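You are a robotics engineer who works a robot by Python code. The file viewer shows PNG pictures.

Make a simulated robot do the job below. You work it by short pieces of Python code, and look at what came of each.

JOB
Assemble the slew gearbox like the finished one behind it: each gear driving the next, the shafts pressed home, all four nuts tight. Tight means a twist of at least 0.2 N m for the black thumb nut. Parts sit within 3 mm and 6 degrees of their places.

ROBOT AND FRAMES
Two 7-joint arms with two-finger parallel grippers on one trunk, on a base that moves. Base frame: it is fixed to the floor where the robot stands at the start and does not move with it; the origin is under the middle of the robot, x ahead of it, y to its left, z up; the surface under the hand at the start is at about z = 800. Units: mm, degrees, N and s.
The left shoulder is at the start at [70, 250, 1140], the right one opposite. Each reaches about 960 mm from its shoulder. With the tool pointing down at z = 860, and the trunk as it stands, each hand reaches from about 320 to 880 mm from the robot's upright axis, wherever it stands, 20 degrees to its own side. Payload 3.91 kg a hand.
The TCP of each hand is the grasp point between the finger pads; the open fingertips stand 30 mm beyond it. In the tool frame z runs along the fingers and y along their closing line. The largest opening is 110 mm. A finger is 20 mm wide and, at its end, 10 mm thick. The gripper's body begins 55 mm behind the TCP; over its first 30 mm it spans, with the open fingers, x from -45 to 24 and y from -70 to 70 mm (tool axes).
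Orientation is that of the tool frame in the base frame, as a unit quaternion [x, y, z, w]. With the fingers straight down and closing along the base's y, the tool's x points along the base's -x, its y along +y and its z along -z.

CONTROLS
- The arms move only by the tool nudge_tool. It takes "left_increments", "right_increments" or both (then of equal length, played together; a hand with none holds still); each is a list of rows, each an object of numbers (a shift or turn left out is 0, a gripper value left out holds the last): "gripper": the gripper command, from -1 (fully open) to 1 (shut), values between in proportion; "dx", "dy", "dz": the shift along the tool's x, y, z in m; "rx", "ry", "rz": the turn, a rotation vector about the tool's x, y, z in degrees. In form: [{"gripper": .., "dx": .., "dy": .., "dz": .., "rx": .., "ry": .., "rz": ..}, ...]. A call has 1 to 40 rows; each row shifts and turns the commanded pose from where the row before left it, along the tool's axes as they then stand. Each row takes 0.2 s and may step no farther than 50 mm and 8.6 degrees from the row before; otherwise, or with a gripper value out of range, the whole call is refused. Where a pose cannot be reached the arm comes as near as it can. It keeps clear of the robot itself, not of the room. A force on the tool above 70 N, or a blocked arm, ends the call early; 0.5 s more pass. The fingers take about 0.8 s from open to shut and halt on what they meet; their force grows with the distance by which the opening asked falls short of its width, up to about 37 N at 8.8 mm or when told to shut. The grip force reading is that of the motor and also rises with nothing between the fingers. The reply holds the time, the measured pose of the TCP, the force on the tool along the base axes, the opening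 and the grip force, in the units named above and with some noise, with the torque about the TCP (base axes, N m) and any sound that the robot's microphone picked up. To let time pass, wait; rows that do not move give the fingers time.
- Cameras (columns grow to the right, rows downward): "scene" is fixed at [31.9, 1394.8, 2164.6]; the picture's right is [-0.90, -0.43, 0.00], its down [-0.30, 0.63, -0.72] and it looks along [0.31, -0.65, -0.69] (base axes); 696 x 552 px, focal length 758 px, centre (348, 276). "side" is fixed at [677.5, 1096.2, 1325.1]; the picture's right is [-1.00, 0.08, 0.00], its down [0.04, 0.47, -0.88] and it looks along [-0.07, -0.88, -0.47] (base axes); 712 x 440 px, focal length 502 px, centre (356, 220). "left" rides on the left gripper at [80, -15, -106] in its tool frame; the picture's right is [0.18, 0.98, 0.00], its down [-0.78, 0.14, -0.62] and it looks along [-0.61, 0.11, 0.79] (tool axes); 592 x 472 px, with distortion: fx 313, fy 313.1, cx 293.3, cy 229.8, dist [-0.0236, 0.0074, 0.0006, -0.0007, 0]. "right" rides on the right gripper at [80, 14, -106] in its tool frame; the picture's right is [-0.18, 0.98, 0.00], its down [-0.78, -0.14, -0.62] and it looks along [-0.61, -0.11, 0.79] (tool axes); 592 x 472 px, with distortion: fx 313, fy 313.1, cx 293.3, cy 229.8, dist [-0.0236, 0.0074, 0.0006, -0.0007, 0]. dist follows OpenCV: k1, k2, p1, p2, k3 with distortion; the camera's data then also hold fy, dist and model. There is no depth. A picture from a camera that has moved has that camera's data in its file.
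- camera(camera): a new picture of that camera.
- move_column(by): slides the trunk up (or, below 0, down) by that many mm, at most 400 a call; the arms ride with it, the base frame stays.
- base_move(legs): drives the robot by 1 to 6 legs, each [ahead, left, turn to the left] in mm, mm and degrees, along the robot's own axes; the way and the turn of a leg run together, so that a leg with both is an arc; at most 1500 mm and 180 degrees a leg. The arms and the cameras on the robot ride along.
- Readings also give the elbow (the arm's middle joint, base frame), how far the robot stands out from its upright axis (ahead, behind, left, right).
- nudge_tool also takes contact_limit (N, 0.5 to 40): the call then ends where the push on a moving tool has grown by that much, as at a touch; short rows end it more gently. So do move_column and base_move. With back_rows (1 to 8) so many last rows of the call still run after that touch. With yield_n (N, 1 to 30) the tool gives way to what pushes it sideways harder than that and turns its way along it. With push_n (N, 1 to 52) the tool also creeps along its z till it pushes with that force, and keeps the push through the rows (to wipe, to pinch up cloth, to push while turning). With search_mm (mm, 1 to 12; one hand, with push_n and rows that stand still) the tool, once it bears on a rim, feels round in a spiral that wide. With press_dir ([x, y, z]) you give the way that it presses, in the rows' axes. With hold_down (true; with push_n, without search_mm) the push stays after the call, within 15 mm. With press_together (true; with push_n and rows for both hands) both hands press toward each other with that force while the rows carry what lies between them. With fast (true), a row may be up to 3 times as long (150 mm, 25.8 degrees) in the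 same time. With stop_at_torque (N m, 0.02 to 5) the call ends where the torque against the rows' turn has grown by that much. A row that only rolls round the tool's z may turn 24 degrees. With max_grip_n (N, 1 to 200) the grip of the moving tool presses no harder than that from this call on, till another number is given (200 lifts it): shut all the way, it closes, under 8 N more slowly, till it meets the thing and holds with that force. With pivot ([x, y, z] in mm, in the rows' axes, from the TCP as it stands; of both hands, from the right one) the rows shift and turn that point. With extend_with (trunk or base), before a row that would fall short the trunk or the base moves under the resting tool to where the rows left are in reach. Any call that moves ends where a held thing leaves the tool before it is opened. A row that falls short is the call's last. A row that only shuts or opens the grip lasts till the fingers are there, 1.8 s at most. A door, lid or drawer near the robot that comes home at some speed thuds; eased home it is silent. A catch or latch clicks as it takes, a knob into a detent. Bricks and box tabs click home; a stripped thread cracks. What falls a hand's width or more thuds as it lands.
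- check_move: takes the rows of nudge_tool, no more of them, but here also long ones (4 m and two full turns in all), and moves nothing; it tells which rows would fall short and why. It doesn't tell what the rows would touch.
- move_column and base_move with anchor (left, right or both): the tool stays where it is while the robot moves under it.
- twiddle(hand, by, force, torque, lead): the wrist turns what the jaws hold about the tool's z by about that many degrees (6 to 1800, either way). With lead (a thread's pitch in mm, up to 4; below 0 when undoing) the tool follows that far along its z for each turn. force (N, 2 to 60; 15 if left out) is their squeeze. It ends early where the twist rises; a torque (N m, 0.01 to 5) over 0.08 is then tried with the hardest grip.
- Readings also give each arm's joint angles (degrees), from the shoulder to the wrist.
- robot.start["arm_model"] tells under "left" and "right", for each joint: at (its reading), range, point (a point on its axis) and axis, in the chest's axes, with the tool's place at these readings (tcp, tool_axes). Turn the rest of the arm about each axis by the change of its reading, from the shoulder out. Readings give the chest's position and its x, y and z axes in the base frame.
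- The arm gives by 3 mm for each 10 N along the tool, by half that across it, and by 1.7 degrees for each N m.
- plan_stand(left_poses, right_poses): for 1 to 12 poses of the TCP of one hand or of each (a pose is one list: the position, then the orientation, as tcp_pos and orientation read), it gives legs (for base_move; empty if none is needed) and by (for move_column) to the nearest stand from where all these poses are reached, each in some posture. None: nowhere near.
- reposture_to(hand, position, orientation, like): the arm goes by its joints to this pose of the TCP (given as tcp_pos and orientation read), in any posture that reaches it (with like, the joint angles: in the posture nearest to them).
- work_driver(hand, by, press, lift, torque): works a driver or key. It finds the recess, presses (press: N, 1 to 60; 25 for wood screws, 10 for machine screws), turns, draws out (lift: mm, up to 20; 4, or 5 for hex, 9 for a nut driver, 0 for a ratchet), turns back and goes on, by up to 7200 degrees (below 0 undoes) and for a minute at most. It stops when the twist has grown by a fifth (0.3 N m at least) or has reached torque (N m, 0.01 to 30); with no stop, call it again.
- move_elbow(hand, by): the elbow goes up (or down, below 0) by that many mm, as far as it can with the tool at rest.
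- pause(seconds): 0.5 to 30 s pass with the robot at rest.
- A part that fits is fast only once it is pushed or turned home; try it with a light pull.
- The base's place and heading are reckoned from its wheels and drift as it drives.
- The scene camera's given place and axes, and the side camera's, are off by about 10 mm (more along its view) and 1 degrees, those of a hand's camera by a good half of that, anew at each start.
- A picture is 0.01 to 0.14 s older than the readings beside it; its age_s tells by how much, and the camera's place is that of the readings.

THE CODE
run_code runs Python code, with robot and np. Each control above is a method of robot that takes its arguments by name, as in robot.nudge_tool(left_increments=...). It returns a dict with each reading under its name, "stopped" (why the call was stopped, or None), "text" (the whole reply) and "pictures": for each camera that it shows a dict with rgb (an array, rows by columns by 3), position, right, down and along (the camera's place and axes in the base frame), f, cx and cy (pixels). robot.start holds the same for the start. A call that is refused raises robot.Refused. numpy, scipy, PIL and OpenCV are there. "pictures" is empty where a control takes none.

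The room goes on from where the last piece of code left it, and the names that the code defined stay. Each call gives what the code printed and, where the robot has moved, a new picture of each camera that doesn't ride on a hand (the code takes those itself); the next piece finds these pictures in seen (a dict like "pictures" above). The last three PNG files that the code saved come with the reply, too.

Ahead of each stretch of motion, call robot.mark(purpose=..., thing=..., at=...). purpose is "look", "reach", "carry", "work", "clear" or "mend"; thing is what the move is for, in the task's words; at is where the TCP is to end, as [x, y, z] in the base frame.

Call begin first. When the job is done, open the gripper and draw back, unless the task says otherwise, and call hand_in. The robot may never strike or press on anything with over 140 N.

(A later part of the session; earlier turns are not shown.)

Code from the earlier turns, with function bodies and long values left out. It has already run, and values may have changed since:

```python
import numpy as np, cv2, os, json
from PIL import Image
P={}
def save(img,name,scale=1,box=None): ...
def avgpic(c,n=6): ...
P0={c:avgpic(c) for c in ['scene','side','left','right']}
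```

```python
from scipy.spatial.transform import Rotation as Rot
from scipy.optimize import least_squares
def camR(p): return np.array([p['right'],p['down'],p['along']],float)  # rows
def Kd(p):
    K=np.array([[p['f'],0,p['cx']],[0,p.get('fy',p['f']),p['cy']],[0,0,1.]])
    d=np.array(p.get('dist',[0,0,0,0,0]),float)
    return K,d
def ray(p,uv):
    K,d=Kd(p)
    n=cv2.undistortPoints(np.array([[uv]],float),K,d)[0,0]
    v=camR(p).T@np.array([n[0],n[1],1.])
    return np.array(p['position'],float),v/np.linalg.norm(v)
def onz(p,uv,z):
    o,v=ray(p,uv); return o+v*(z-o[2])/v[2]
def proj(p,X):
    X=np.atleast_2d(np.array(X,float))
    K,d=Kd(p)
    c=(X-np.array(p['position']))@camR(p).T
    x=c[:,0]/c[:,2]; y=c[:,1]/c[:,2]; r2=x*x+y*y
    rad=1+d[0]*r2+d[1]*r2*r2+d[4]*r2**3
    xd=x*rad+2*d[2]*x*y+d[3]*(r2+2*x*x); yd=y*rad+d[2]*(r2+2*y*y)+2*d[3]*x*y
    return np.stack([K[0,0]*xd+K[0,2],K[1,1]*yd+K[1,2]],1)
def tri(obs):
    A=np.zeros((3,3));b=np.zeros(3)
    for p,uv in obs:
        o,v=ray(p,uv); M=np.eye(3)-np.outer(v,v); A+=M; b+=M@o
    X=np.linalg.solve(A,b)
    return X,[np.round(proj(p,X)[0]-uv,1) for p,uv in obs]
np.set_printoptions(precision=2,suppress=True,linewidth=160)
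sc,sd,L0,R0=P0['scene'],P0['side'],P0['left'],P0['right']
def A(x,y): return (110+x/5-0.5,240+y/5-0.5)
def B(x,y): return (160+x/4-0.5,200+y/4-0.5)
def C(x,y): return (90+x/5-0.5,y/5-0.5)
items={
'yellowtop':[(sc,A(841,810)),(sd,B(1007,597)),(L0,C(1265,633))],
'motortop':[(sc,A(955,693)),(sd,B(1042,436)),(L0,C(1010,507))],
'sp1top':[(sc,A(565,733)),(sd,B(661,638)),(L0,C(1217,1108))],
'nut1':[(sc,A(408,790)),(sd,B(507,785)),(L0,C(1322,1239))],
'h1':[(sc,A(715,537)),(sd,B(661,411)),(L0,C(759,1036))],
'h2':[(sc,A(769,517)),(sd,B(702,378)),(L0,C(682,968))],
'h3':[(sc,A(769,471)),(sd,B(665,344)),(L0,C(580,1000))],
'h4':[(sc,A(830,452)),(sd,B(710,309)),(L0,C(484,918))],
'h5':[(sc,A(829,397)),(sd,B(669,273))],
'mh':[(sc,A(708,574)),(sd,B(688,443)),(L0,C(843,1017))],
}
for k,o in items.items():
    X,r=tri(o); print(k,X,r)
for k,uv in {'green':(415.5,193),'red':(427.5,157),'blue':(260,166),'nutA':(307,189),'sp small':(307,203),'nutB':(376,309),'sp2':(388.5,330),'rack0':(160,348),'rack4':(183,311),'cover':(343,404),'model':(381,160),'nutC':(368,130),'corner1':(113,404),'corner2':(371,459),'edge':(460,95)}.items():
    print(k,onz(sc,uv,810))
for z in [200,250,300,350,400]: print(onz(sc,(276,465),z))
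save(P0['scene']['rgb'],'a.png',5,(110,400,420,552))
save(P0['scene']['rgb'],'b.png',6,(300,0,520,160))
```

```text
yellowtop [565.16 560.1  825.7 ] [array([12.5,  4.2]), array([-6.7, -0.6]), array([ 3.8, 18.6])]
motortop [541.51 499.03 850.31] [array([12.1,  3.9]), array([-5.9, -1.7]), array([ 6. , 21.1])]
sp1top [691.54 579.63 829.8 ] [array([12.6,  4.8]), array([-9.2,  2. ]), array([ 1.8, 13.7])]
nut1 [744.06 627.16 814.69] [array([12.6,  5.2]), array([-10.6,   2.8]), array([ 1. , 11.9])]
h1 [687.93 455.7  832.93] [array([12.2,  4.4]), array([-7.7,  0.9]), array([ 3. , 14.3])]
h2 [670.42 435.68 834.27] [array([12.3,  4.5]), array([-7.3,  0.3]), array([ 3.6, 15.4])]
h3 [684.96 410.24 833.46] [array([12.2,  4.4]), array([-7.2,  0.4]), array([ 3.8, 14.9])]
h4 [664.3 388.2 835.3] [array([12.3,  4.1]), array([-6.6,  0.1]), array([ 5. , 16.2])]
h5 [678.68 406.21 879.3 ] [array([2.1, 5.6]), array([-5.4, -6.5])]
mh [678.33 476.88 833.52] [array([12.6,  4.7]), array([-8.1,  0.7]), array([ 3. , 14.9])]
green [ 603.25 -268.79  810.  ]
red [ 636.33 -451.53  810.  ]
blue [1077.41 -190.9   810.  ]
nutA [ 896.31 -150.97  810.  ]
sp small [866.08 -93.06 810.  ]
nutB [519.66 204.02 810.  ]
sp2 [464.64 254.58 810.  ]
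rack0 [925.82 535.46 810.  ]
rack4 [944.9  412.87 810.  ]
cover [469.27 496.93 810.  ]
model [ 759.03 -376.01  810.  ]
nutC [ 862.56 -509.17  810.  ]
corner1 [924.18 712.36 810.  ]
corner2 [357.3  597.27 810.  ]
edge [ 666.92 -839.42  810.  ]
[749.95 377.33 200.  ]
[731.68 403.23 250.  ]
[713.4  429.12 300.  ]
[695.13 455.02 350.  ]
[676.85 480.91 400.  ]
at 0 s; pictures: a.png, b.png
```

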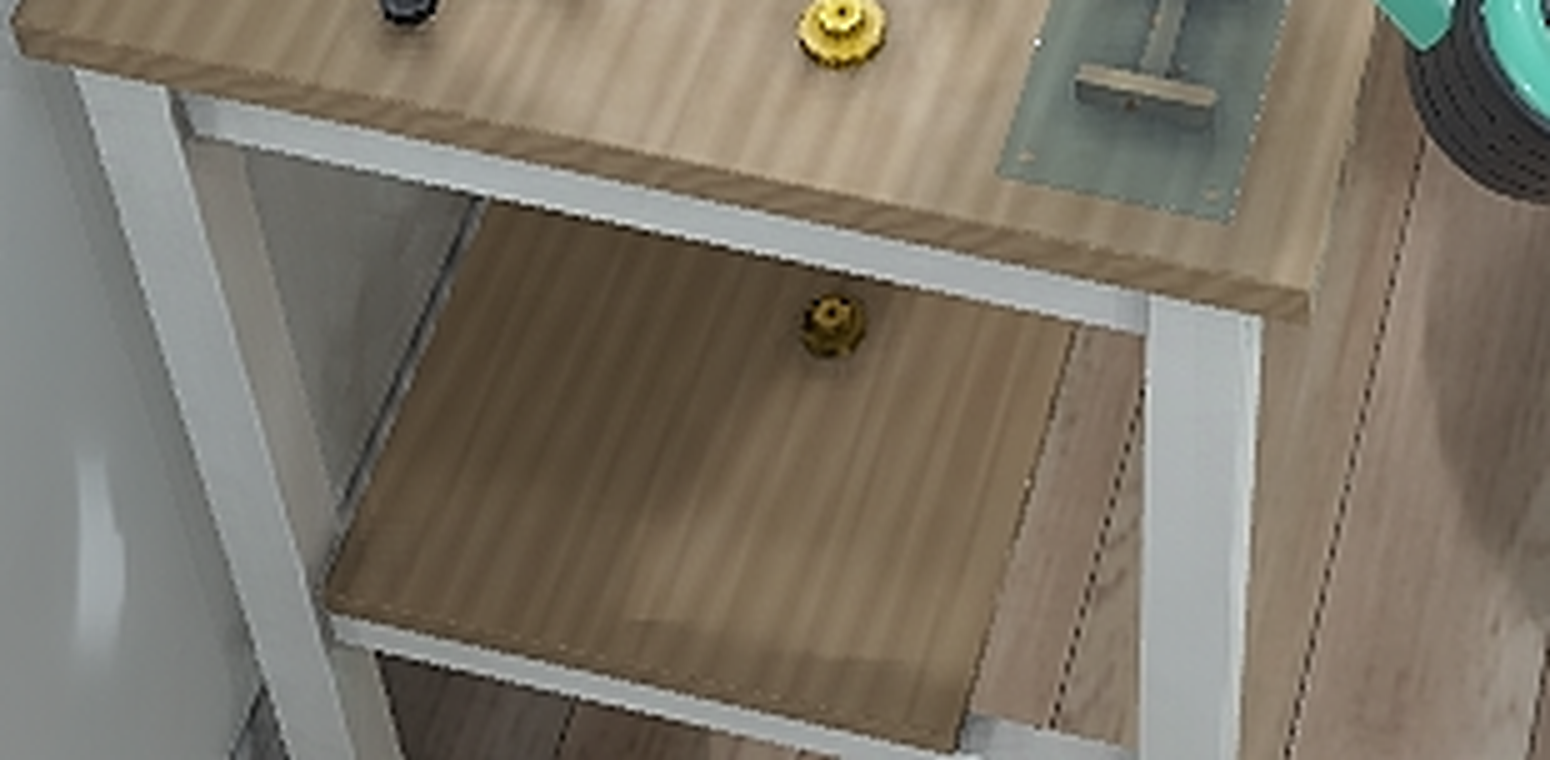

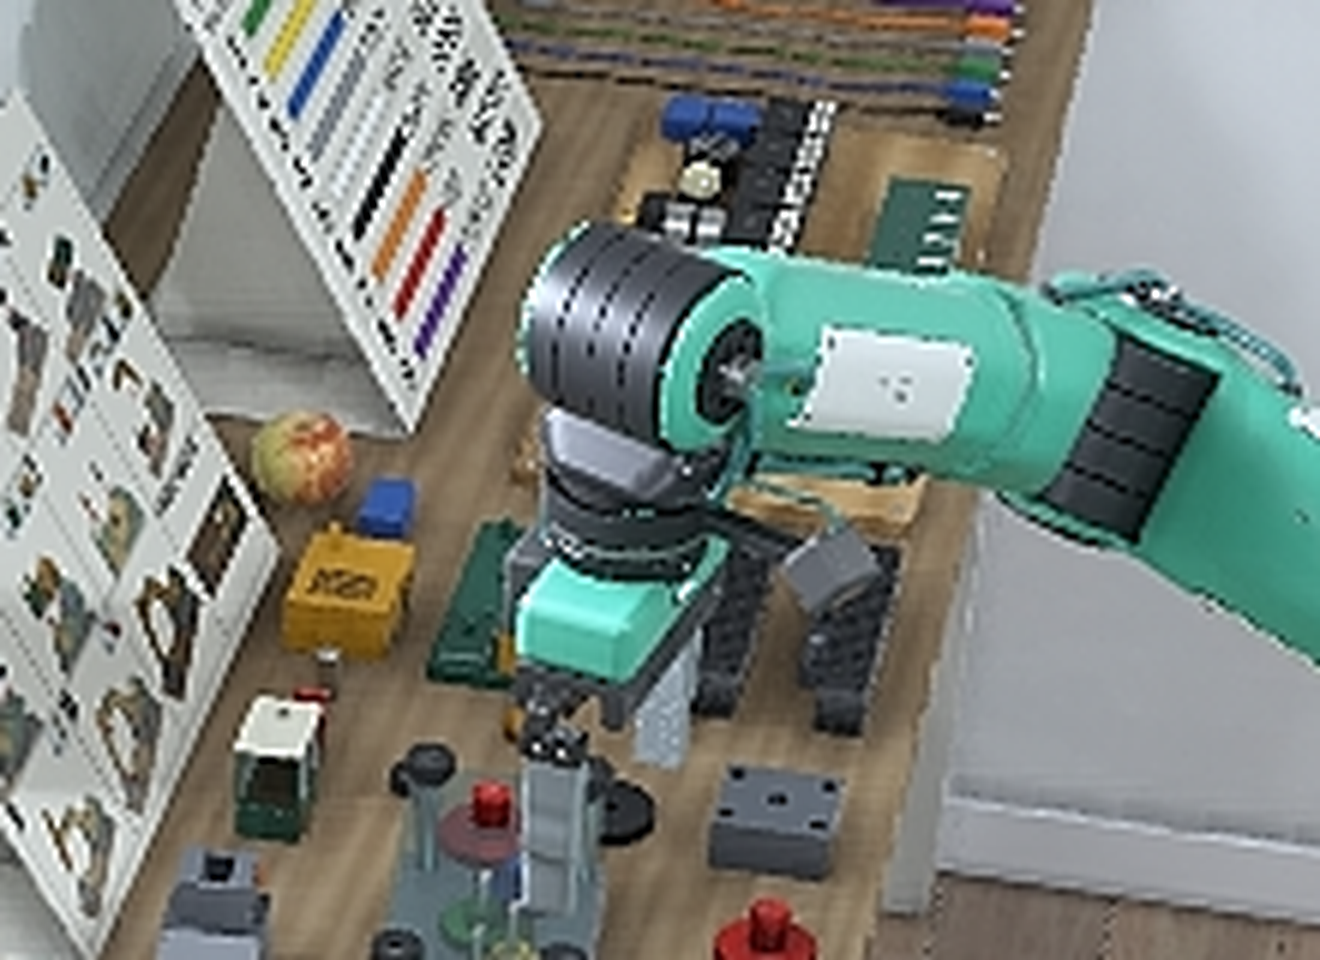

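```python
r=robot.camera(camera='left'); print(r.keys()); print(r['text'])
for i in range(5):
    p=robot.camera(camera='left')['pictures']['left']; print(p['position'],p['right'],p['along'])
def crop(img,box,scale,grid=None):
    x0,y0,x1,y1=box
    M=np.array([[scale,0,-(x0-0.5)*scale-0.5],[0,scale,-(y0-0.5)*scale-0.5]],float)
    out=cv2.warpAffine(img,M,(int((x1-x0)*scale),int((y1-y0)*scale)),flags=cv2.INTER_CUBIC)
    return out
def show(name,*ims):
    h=max(i.shape[0] for i in ims)
    out=np.concatenate([np.pad(i,((0,h-i.shape[0]),(0,6),(0,0))) for i in ims],1)
    Image.fromarray(out).save(name)
show('a.png',crop(L0['rgb'],(318,100,366,148),16),crop(L0['rgb'],(268,72,316,120),16))
show('b.png',crop(sc['rgb'],(400,14,436,50),16),crop(sd['rgb'],(246,62,282,98),16),crop(sc['rgb'],(262,451,292,481),16))
show('c.png',crop(sd['rgb'],(280,105,345,165),14),crop(sc['rgb'],(355,118,410,192),12))
```

```text
dict_keys(['stopped', 'text', 'taken', 'pictures'])
taken
[ 436.7  475.9 1164.5] [-0.18  0.98 -0.  ] [ 0.6   0.11 -0.79]
[ 436.7  475.9 1164.5] [-0.18  0.98 -0.  ] [ 0.6   0.11 -0.79]
[ 436.7  475.9 1164.5] [-0.18  0.98 -0.  ] [ 0.6   0.11 -0.79]
[ 436.7  475.9 1164.5] [-0.18  0.98 -0.  ] [ 0.6   0.11 -0.79]
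[ 436.7  475.9 1164.5] [-0.18  0.98 -0.  ] [ 0.6   0.11 -0.79]
at 0 s; pictures: a.png, b.png, c.png
```

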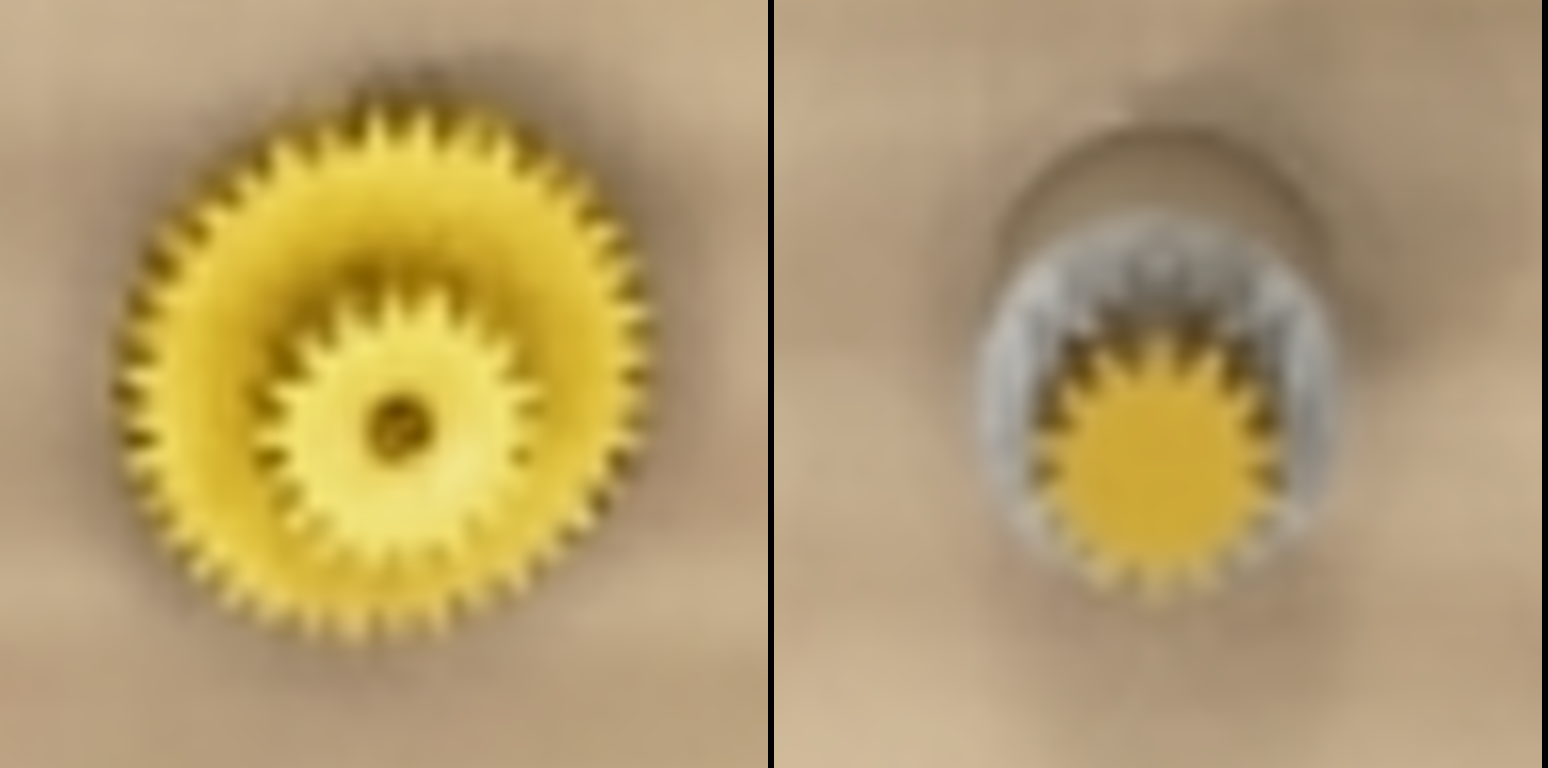

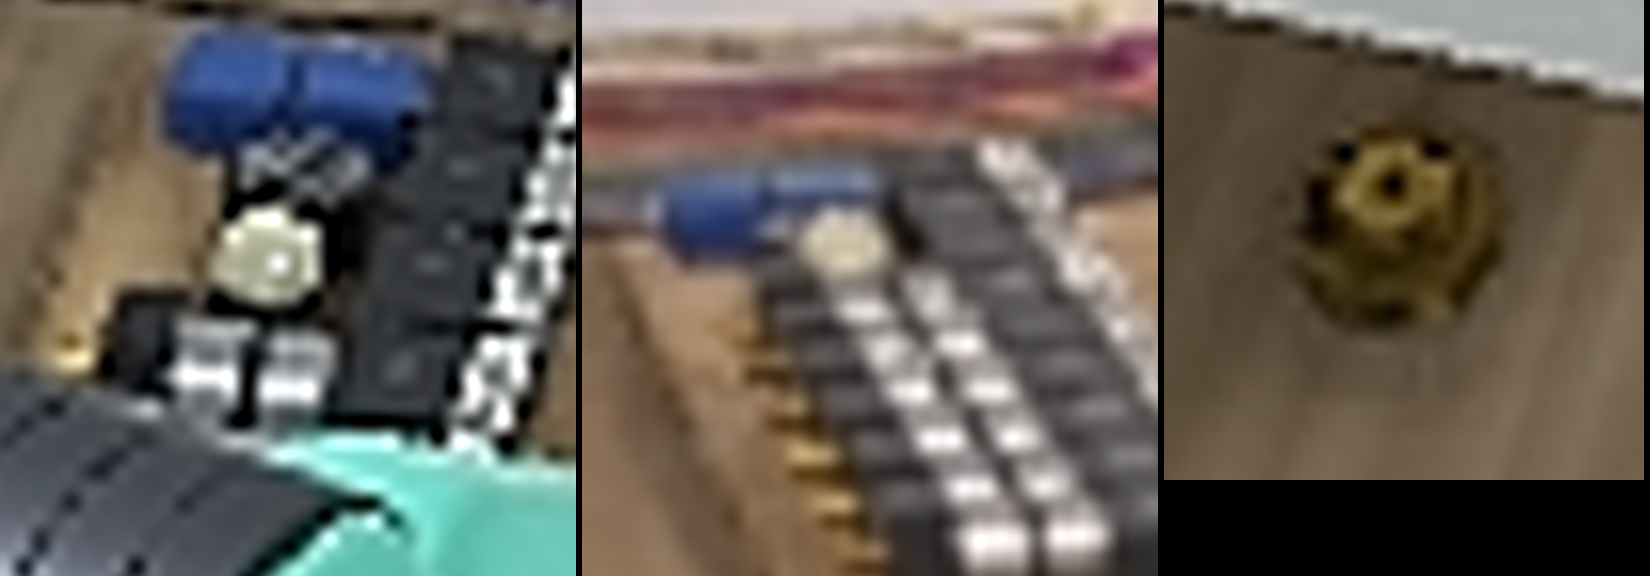

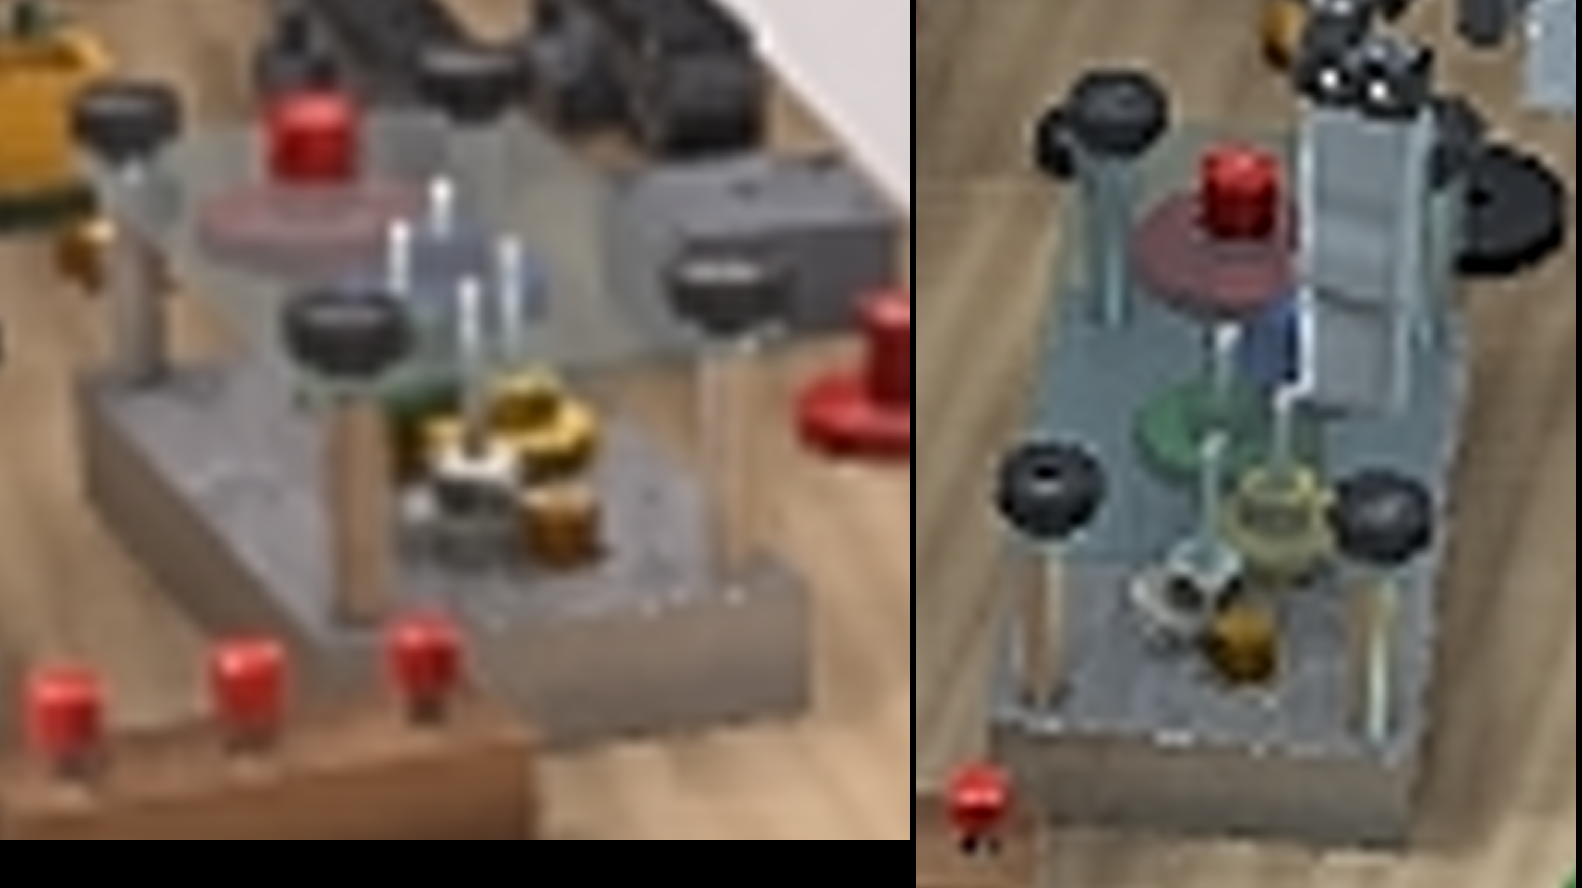

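```python
show('a.png',crop(sc['rgb'],(190,130,330,290),9))
show('b.png',crop(sd['rgb'],(170,55,330,135),10))
show('c.png',crop(R0['rgb'],(270,0,592,290),5))
```

```text
at 0 s; pictures: a.png, b.png, c.png
```

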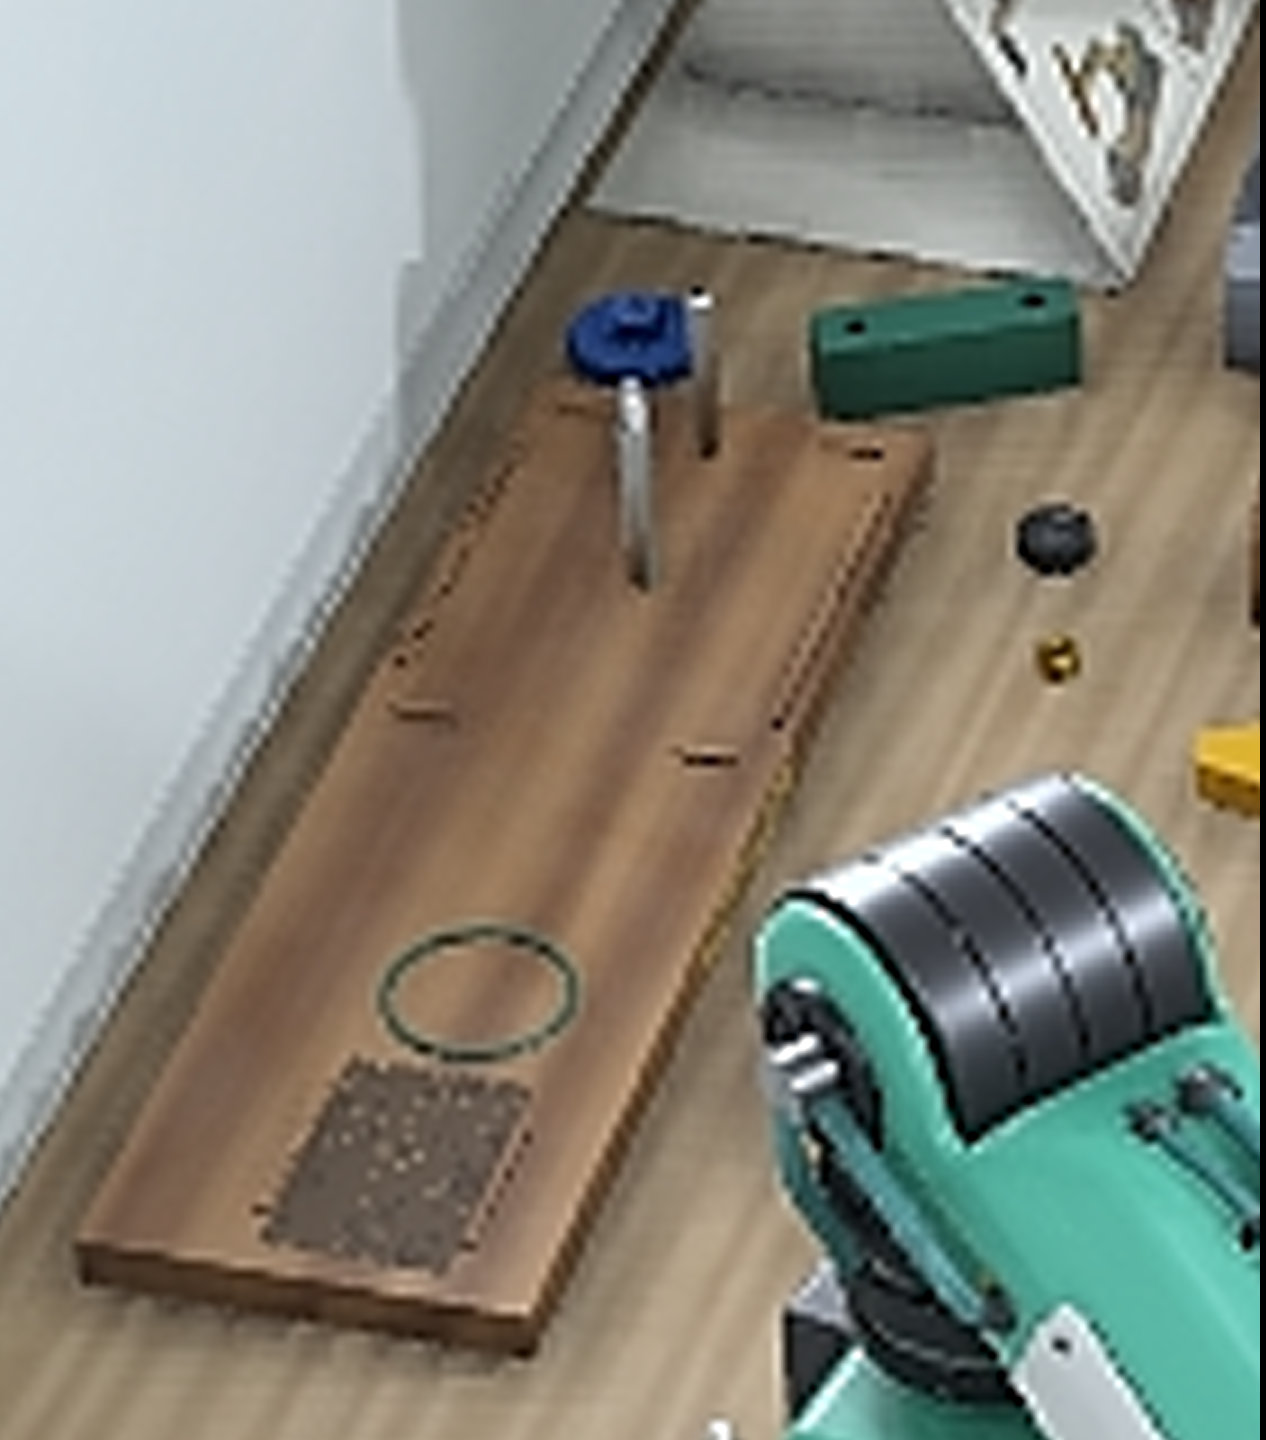

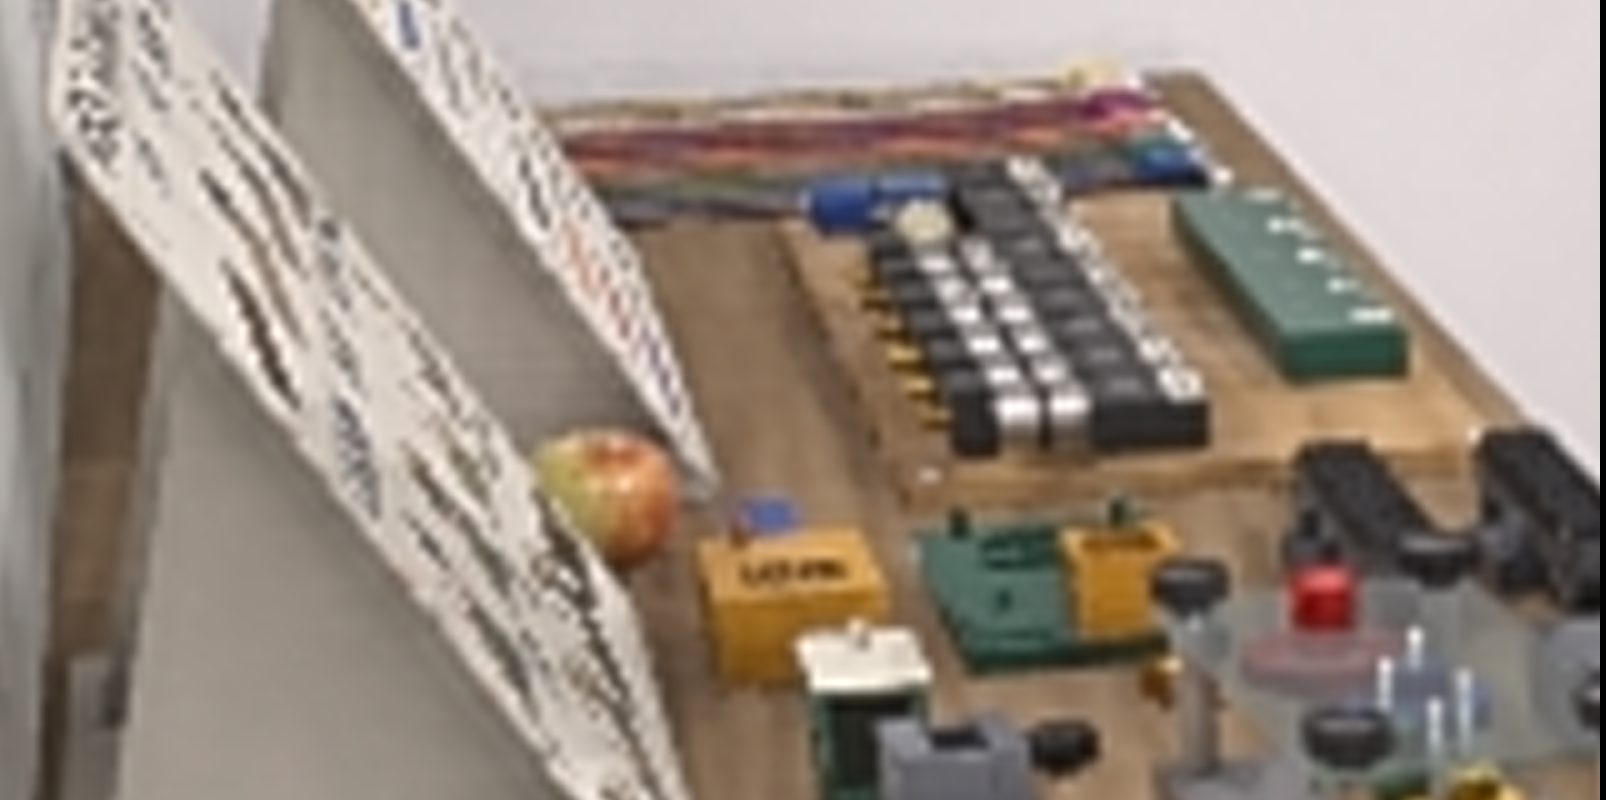

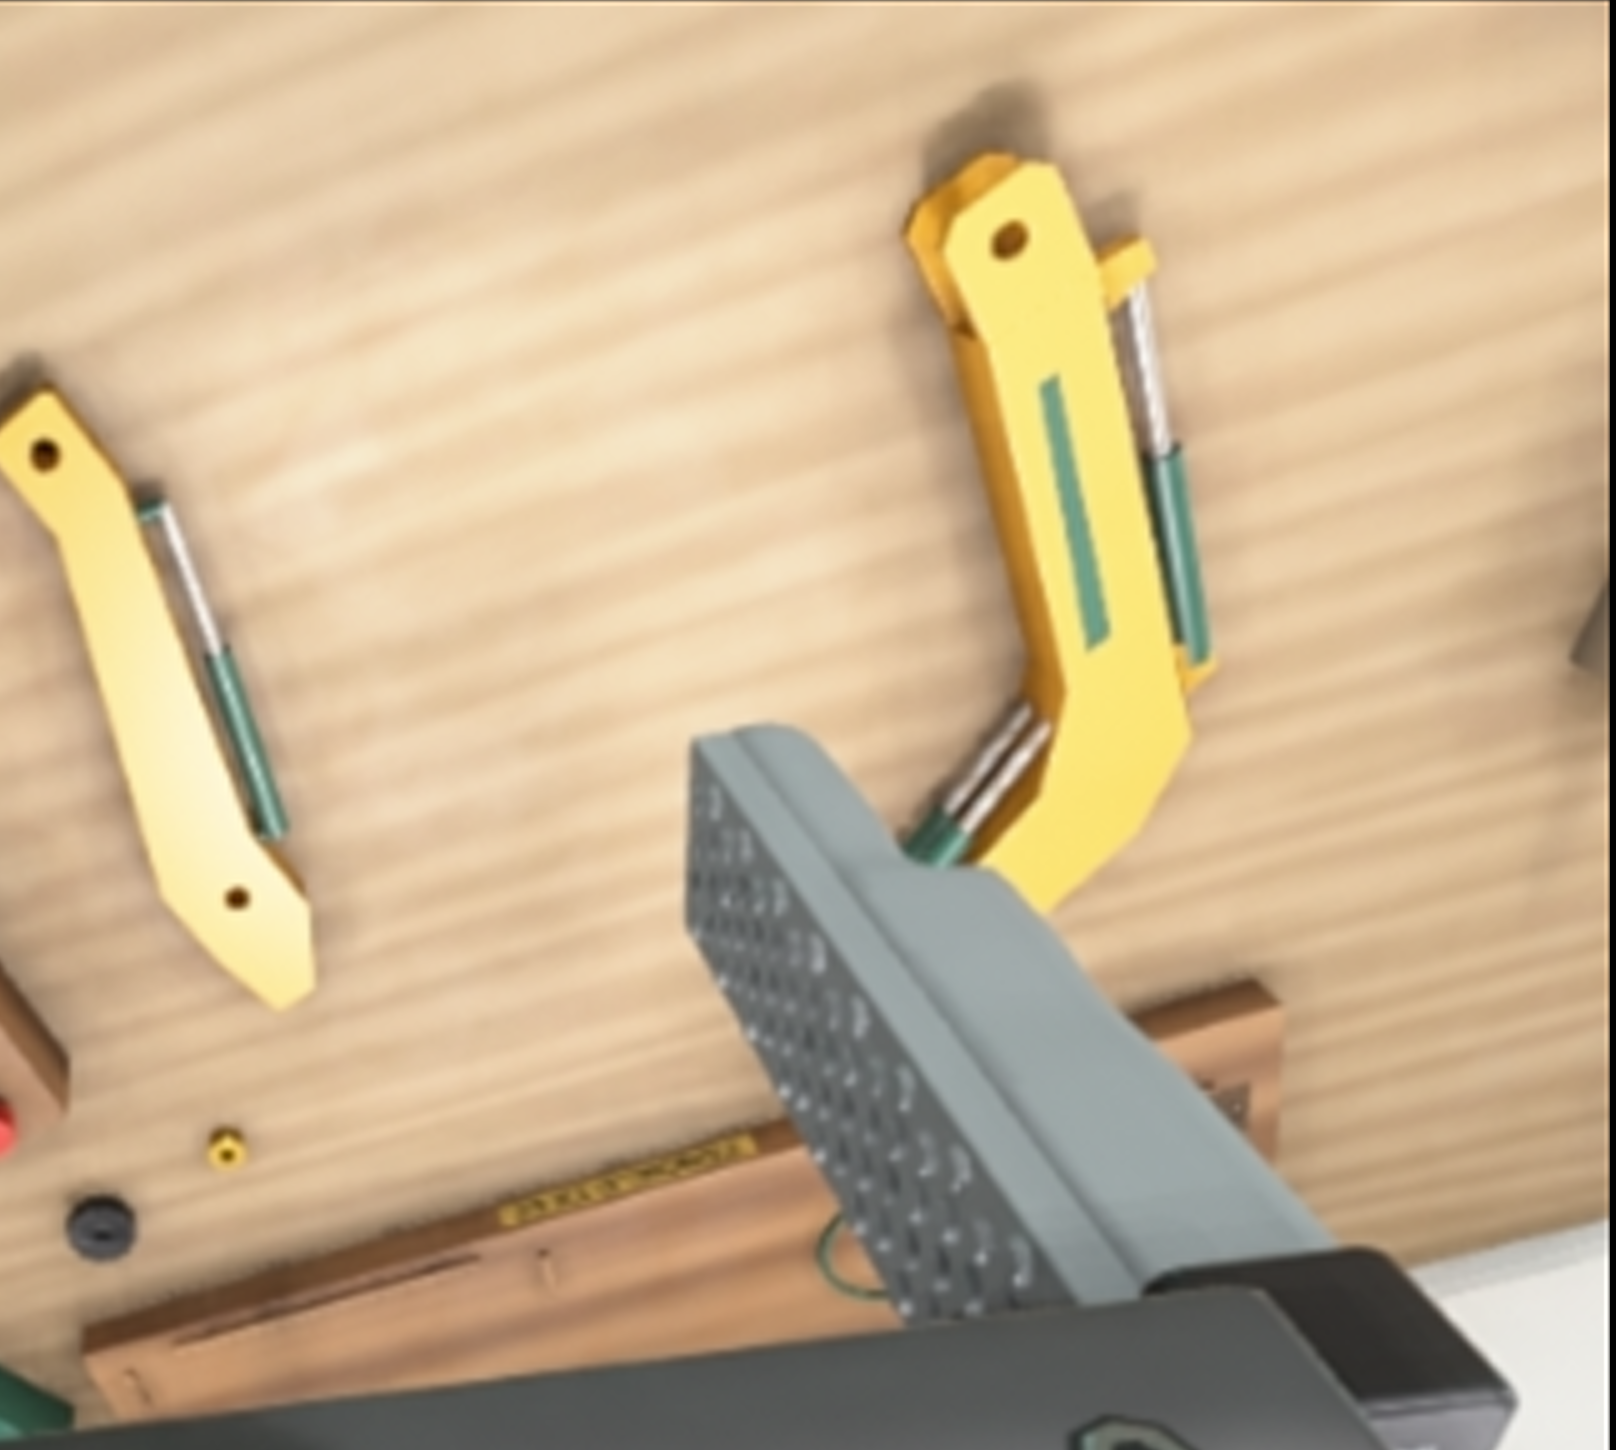

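```python
from scipy.spatial.transform import Slerp
RD=np.diag([-1.,1,-1])
def Rt(yaw=0,pitch=0,roll=0):
    return Rot.from_euler('z',yaw,degrees=True).as_matrix()@Rot.from_euler('y',-pitch,degrees=True).as_matrix()@Rot.from_euler('x',roll,degrees=True).as_matrix()@RD
ST={'r':robot.start}
LOG=[]
def upd(r):
    if 'left_tcp_pos' in r: ST['r']=r; LOG.append({k:v for k,v in r.items() if k!='pictures'})
    return r
def pose(h):
    r=ST['r']; return np.array(r[h+'_tcp_pos'],float),Rot.from_quat(r[h+'_orientation']).as_matrix()
def ypr(R):
    e=Rot.from_matrix(R@RD.T).as_euler('ZYX',degrees=True); return np.array([e[0],-e[1],e[2]])
def g_of(gap): return float(np.clip(1-2*gap/110.,-1,1))
def rep(r=None,hands=('left','right')):
    r=r or ST['r']
    print('t',r.get('t'),'stopped:',r.get('stopped'))
    for h in hands:
        print(' ',h,r[h+'_tcp_pos'],'ypr',ypr(Rot.from_quat(r[h+'_orientation']).as_matrix()),'F',r[h+'_force'],'T',r[h+'_torque'],'gap',r[h+'_finger_gap'],'gf',r[h+'_gripper_force'],'q',r[h+'_joint angles'],'elb',r[h+'_elbow'])
    known=('t:','left_','right_','trunk travel','stands out','chest ')
    for l in r['text'].split('\n'):
        if not l.startswith(known) or 'mean' in l: print('  |',l)
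def path(h,wps,step=42,astep=7.5,blend=30,n=None,start=None,ease=True):
    """wps: list of (pos,R or None); returns the poses of a rounded, eased path"""
    p,R=start or pose(h)
    Ps=[p];Rs=[R]
    for q,Q in wps:
        Ps.append(np.array(q,float)); Rs.append(Rs[-1] if Q is None else Q)
    pts=[Ps[0]];par=[0.]
    for i in range(1,len(Ps)):
        if i<len(Ps)-1 and blend>0:
            a=Ps[i]-Ps[i-1];b=Ps[i+1]-Ps[i];la=np.linalg.norm(a)+1e-9;lb=np.linalg.norm(b)+1e-9
            d=min(blend,la*.5,lb*.5)
            s=Ps[i]-a/la*d;e=Ps[i]+b/lb*d
            for t in np.linspace(0,1,9):
                pts.append((1-t)**2*s+2*t*(1-t)*Ps[i]+t*t*e); par.append((i-d/la)*(1-t)+(i+d/lb)*t)
        else: pts.append(Ps[i]); par.append(float(i))
    pts=np.array(pts);par=np.array(par)
    sl=Slerp(np.arange(len(Rs)),Rot.from_matrix(Rs))
    u=np.linspace(0,len(Ps)-1,600)
    D=np.stack([np.interp(u,par,pts[:,k]) for k in range(3)],1); Q=sl(u)
    c=np.maximum(np.linalg.norm(np.diff(D,axis=0),axis=1)/step,np.degrees((Q[:-1].inv()*Q[1:]).magnitude())/astep)+1e-9
    c=np.r_[0,np.cumsum(c)]
    m=int(np.ceil(c[-1]-1e-3)); m=max(m,1)
    if ease and m>=2: w=np.r_[.5,np.ones(m-1),.6,.25] if m>=3 else np.array([.6,1,.5])
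    else: w=np.ones(m)
    if n is not None and n>len(w): w=np.r_[.5,np.ones(n-3),.6,.25] if n>=4 else np.ones(n)
    s=np.cumsum(w)/w.sum()*c[-1]; uu=np.clip(np.interp(s,c,u),0,len(Ps)-1)
    return [(np.array([np.interp(x,par,pts[:,k]) for k in range(3)]),sl(x).as_matrix()) for x in uu]
def rows_of(h,poses,grip=None,start=None,grip_from=0):
    p,R=start or pose(h); rows=[]
    for i,(q,Q) in enumerate(poses):
        d=R.T@(q-p)/1000; rv=np.degrees(Rot.from_matrix(R.T@Q).as_rotvec())
        row=dict(dx=float(d[0]),dy=float(d[1]),dz=float(d[2]),rx=float(rv[0]),ry=float(rv[1]),rz=float(rv[2]))
        if grip is not None and i>=grip_from: row['gripper']=grip
        rows.append(row); p,R=q,Q
    return rows
def go(h,wps,grip=None,step=42,astep=7.5,blend=30,check=False,grip_from=0,ease=True,**kw):
    rows=rows_of(h,path(h,wps,step,astep,blend,ease=ease),grip,grip_from=grip_from)
    if check:
        print(robot.check_move(**{h+'_increments':rows[:40]})['text']); return
    while rows:
        r=upd(robot.nudge_tool(**{h+'_increments':rows[:40]},**kw)); rows=rows[40:]
        if r['stopped']: break
    return r
V={}
def snap(h,name,n=4):
    p=avgpic(h,n); p['tcp'],p['R']=pose(h); p['hand']=h; p['gap']=ST['r'][h+'_finger_gap']; p['base']=ST['r']['robot x, y, heading']; V[name]=p; return p
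for h,nm in (('left','L0'),('right','R0')):
    p=dict(P0[h]); p['tcp'],p['R']=pose(h); p['hand']=h; p['gap']=110.1; p['base']=ST['r']['robot x, y, heading']; V[nm]=p
    print(h,p['R'].T@(p['position']-p['tcp']),camR(p)@p['R'])
for uv in [(172,147),(82,202),(216,201)]: print(onz(R0,uv,822))
print(onz(R0,(154,98),816),onz(R0,(42,149),830),onz(R0,(315,230),808),onz(R0,(290,246),812))
```

```text
left [  78.8   -15.21 -105.97] [[ 0.18  0.98 -0.  ]
 [-0.78  0.14 -0.61]
 [-0.6   0.11  0.79]]
right [  79.01   14.   -105.64] [[-0.18  0.98  0.  ]
 [-0.78 -0.14 -0.62]
 [-0.61 -0.11  0.79]]
[ 610.68 -282.5   822.  ]
[ 671.95 -464.37  822.  ]
[ 708.98 -250.32  822.  ]
[ 544.47 -281.04  816.  ] [ 576.95 -461.38  830.  ] [ 806.09 -103.44  808.  ] [ 831.58 -153.11  812.  ]
at 0 s; pictures: none, as the robot has not moved
```

```python
CAM0={'left':(np.array([80.,-15,-106]),None),'right':(np.array([80.,14,-106]),None)}
for h,nm in (('left','L0'),('right','R0')):
    p=V[nm]; M=camR(p)@p['R']; U,S,Vt=np.linalg.svd(M); CAM0[h]=(p['R'].T@(p['position']-p['tcp']),U@Vt)
CAM={h:CAM0[h] for h in CAM0}
def camat(h,tcp,R):
    t,M=CAM[h]; W=M@R.T
    return dict(position=tcp+R@t,right=W[0],down=W[1],along=W[2],f=313.0,fy=313.1,cx=293.3,cy=229.8,dist=np.array([-0.0236,0.0074,0.0006,-0.0007,0]))
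def aim(h,T,R,uv,dist):
    c=camat(h,np.zeros(3),R); o,v=ray(c,uv); return np.array(T,float)-v*dist-o
Rl=Rt(20,33); pl=aim('right',(690,-357,845),Rl,(296,125),235); print(pl, pl+Rl[:,2]*30, camat('right',pl,Rl)['position'])
go('right',[(pl,Rl)],check=True)
```

```text
[ 632.58 -379.78  943.12] [ 647.93 -374.19  917.96] [ 511.45 -408.97  988.68]
every row is in reach
at 0 s; pictures: scene, side
```

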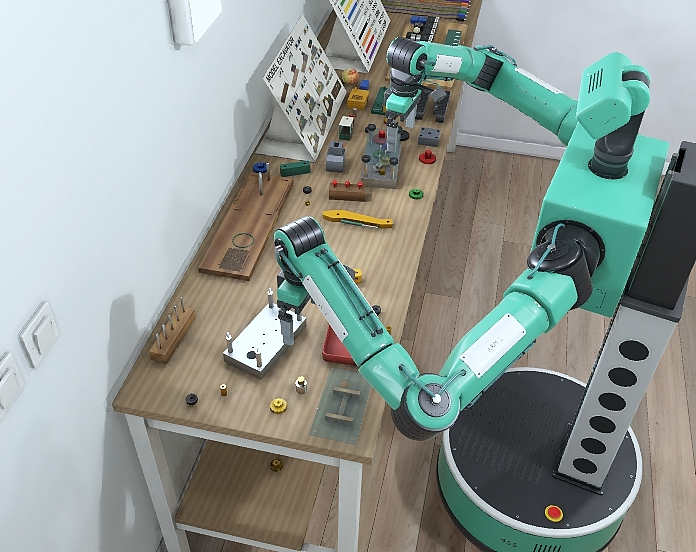

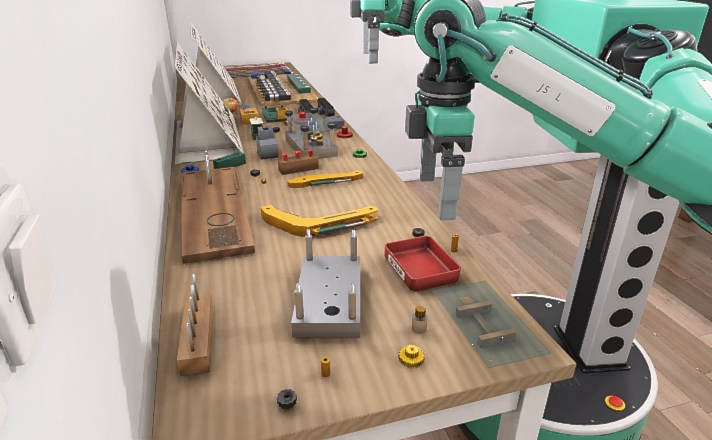

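```python
pl=aim('right',(690,-357,845),Rl,(296,125),255)
robot.mark(purpose='look',thing='finished gearbox',at=pl.tolist())
r=go('right',[(pl,Rl)]); rep(r)
p=snap('right','R1',8)
show('a.png',crop(p['rgb'],(0,0,592,300),2.6))
show('b.png',crop(p['rgb'],(160,30,430,220),6))
V['sc1']=avgpic('scene'); V['sd1']=avgpic('side')
```

```text
t 3.3 stopped: None
  left [515.8, 491.6, 1059.7] ypr [ 0.   -0.   -0.11] F [-0.1, 0.8, 0.8] T [0.02, 0.02, 0.02] gap 110.1 gf 0.0 q [65.0, 71.2, -42.3, 102.2, 87.0, -114.8, 27.0] elb [207.1, 622.6, 1095.3]
  right [615.2, -385.2, 954.6] ypr [20.17 32.94  0.04] F [-0.5, -0.5, -1.4] T [-0.03, 0.01, 0.01] gap 110.1 gf 0.0 q [75.2, 72.3, -76.3, 109.3, -104.6, 59.4, -160.9] elb [207.7, -624.0, 1110.7]
  | right joints allow a turn about the tool's z of: [330.0, -10.0]
  | robot x, y, heading: [2.2, -1.1, 0.1]
at 3 s; pictures: scene, side, a.png, b.png
```

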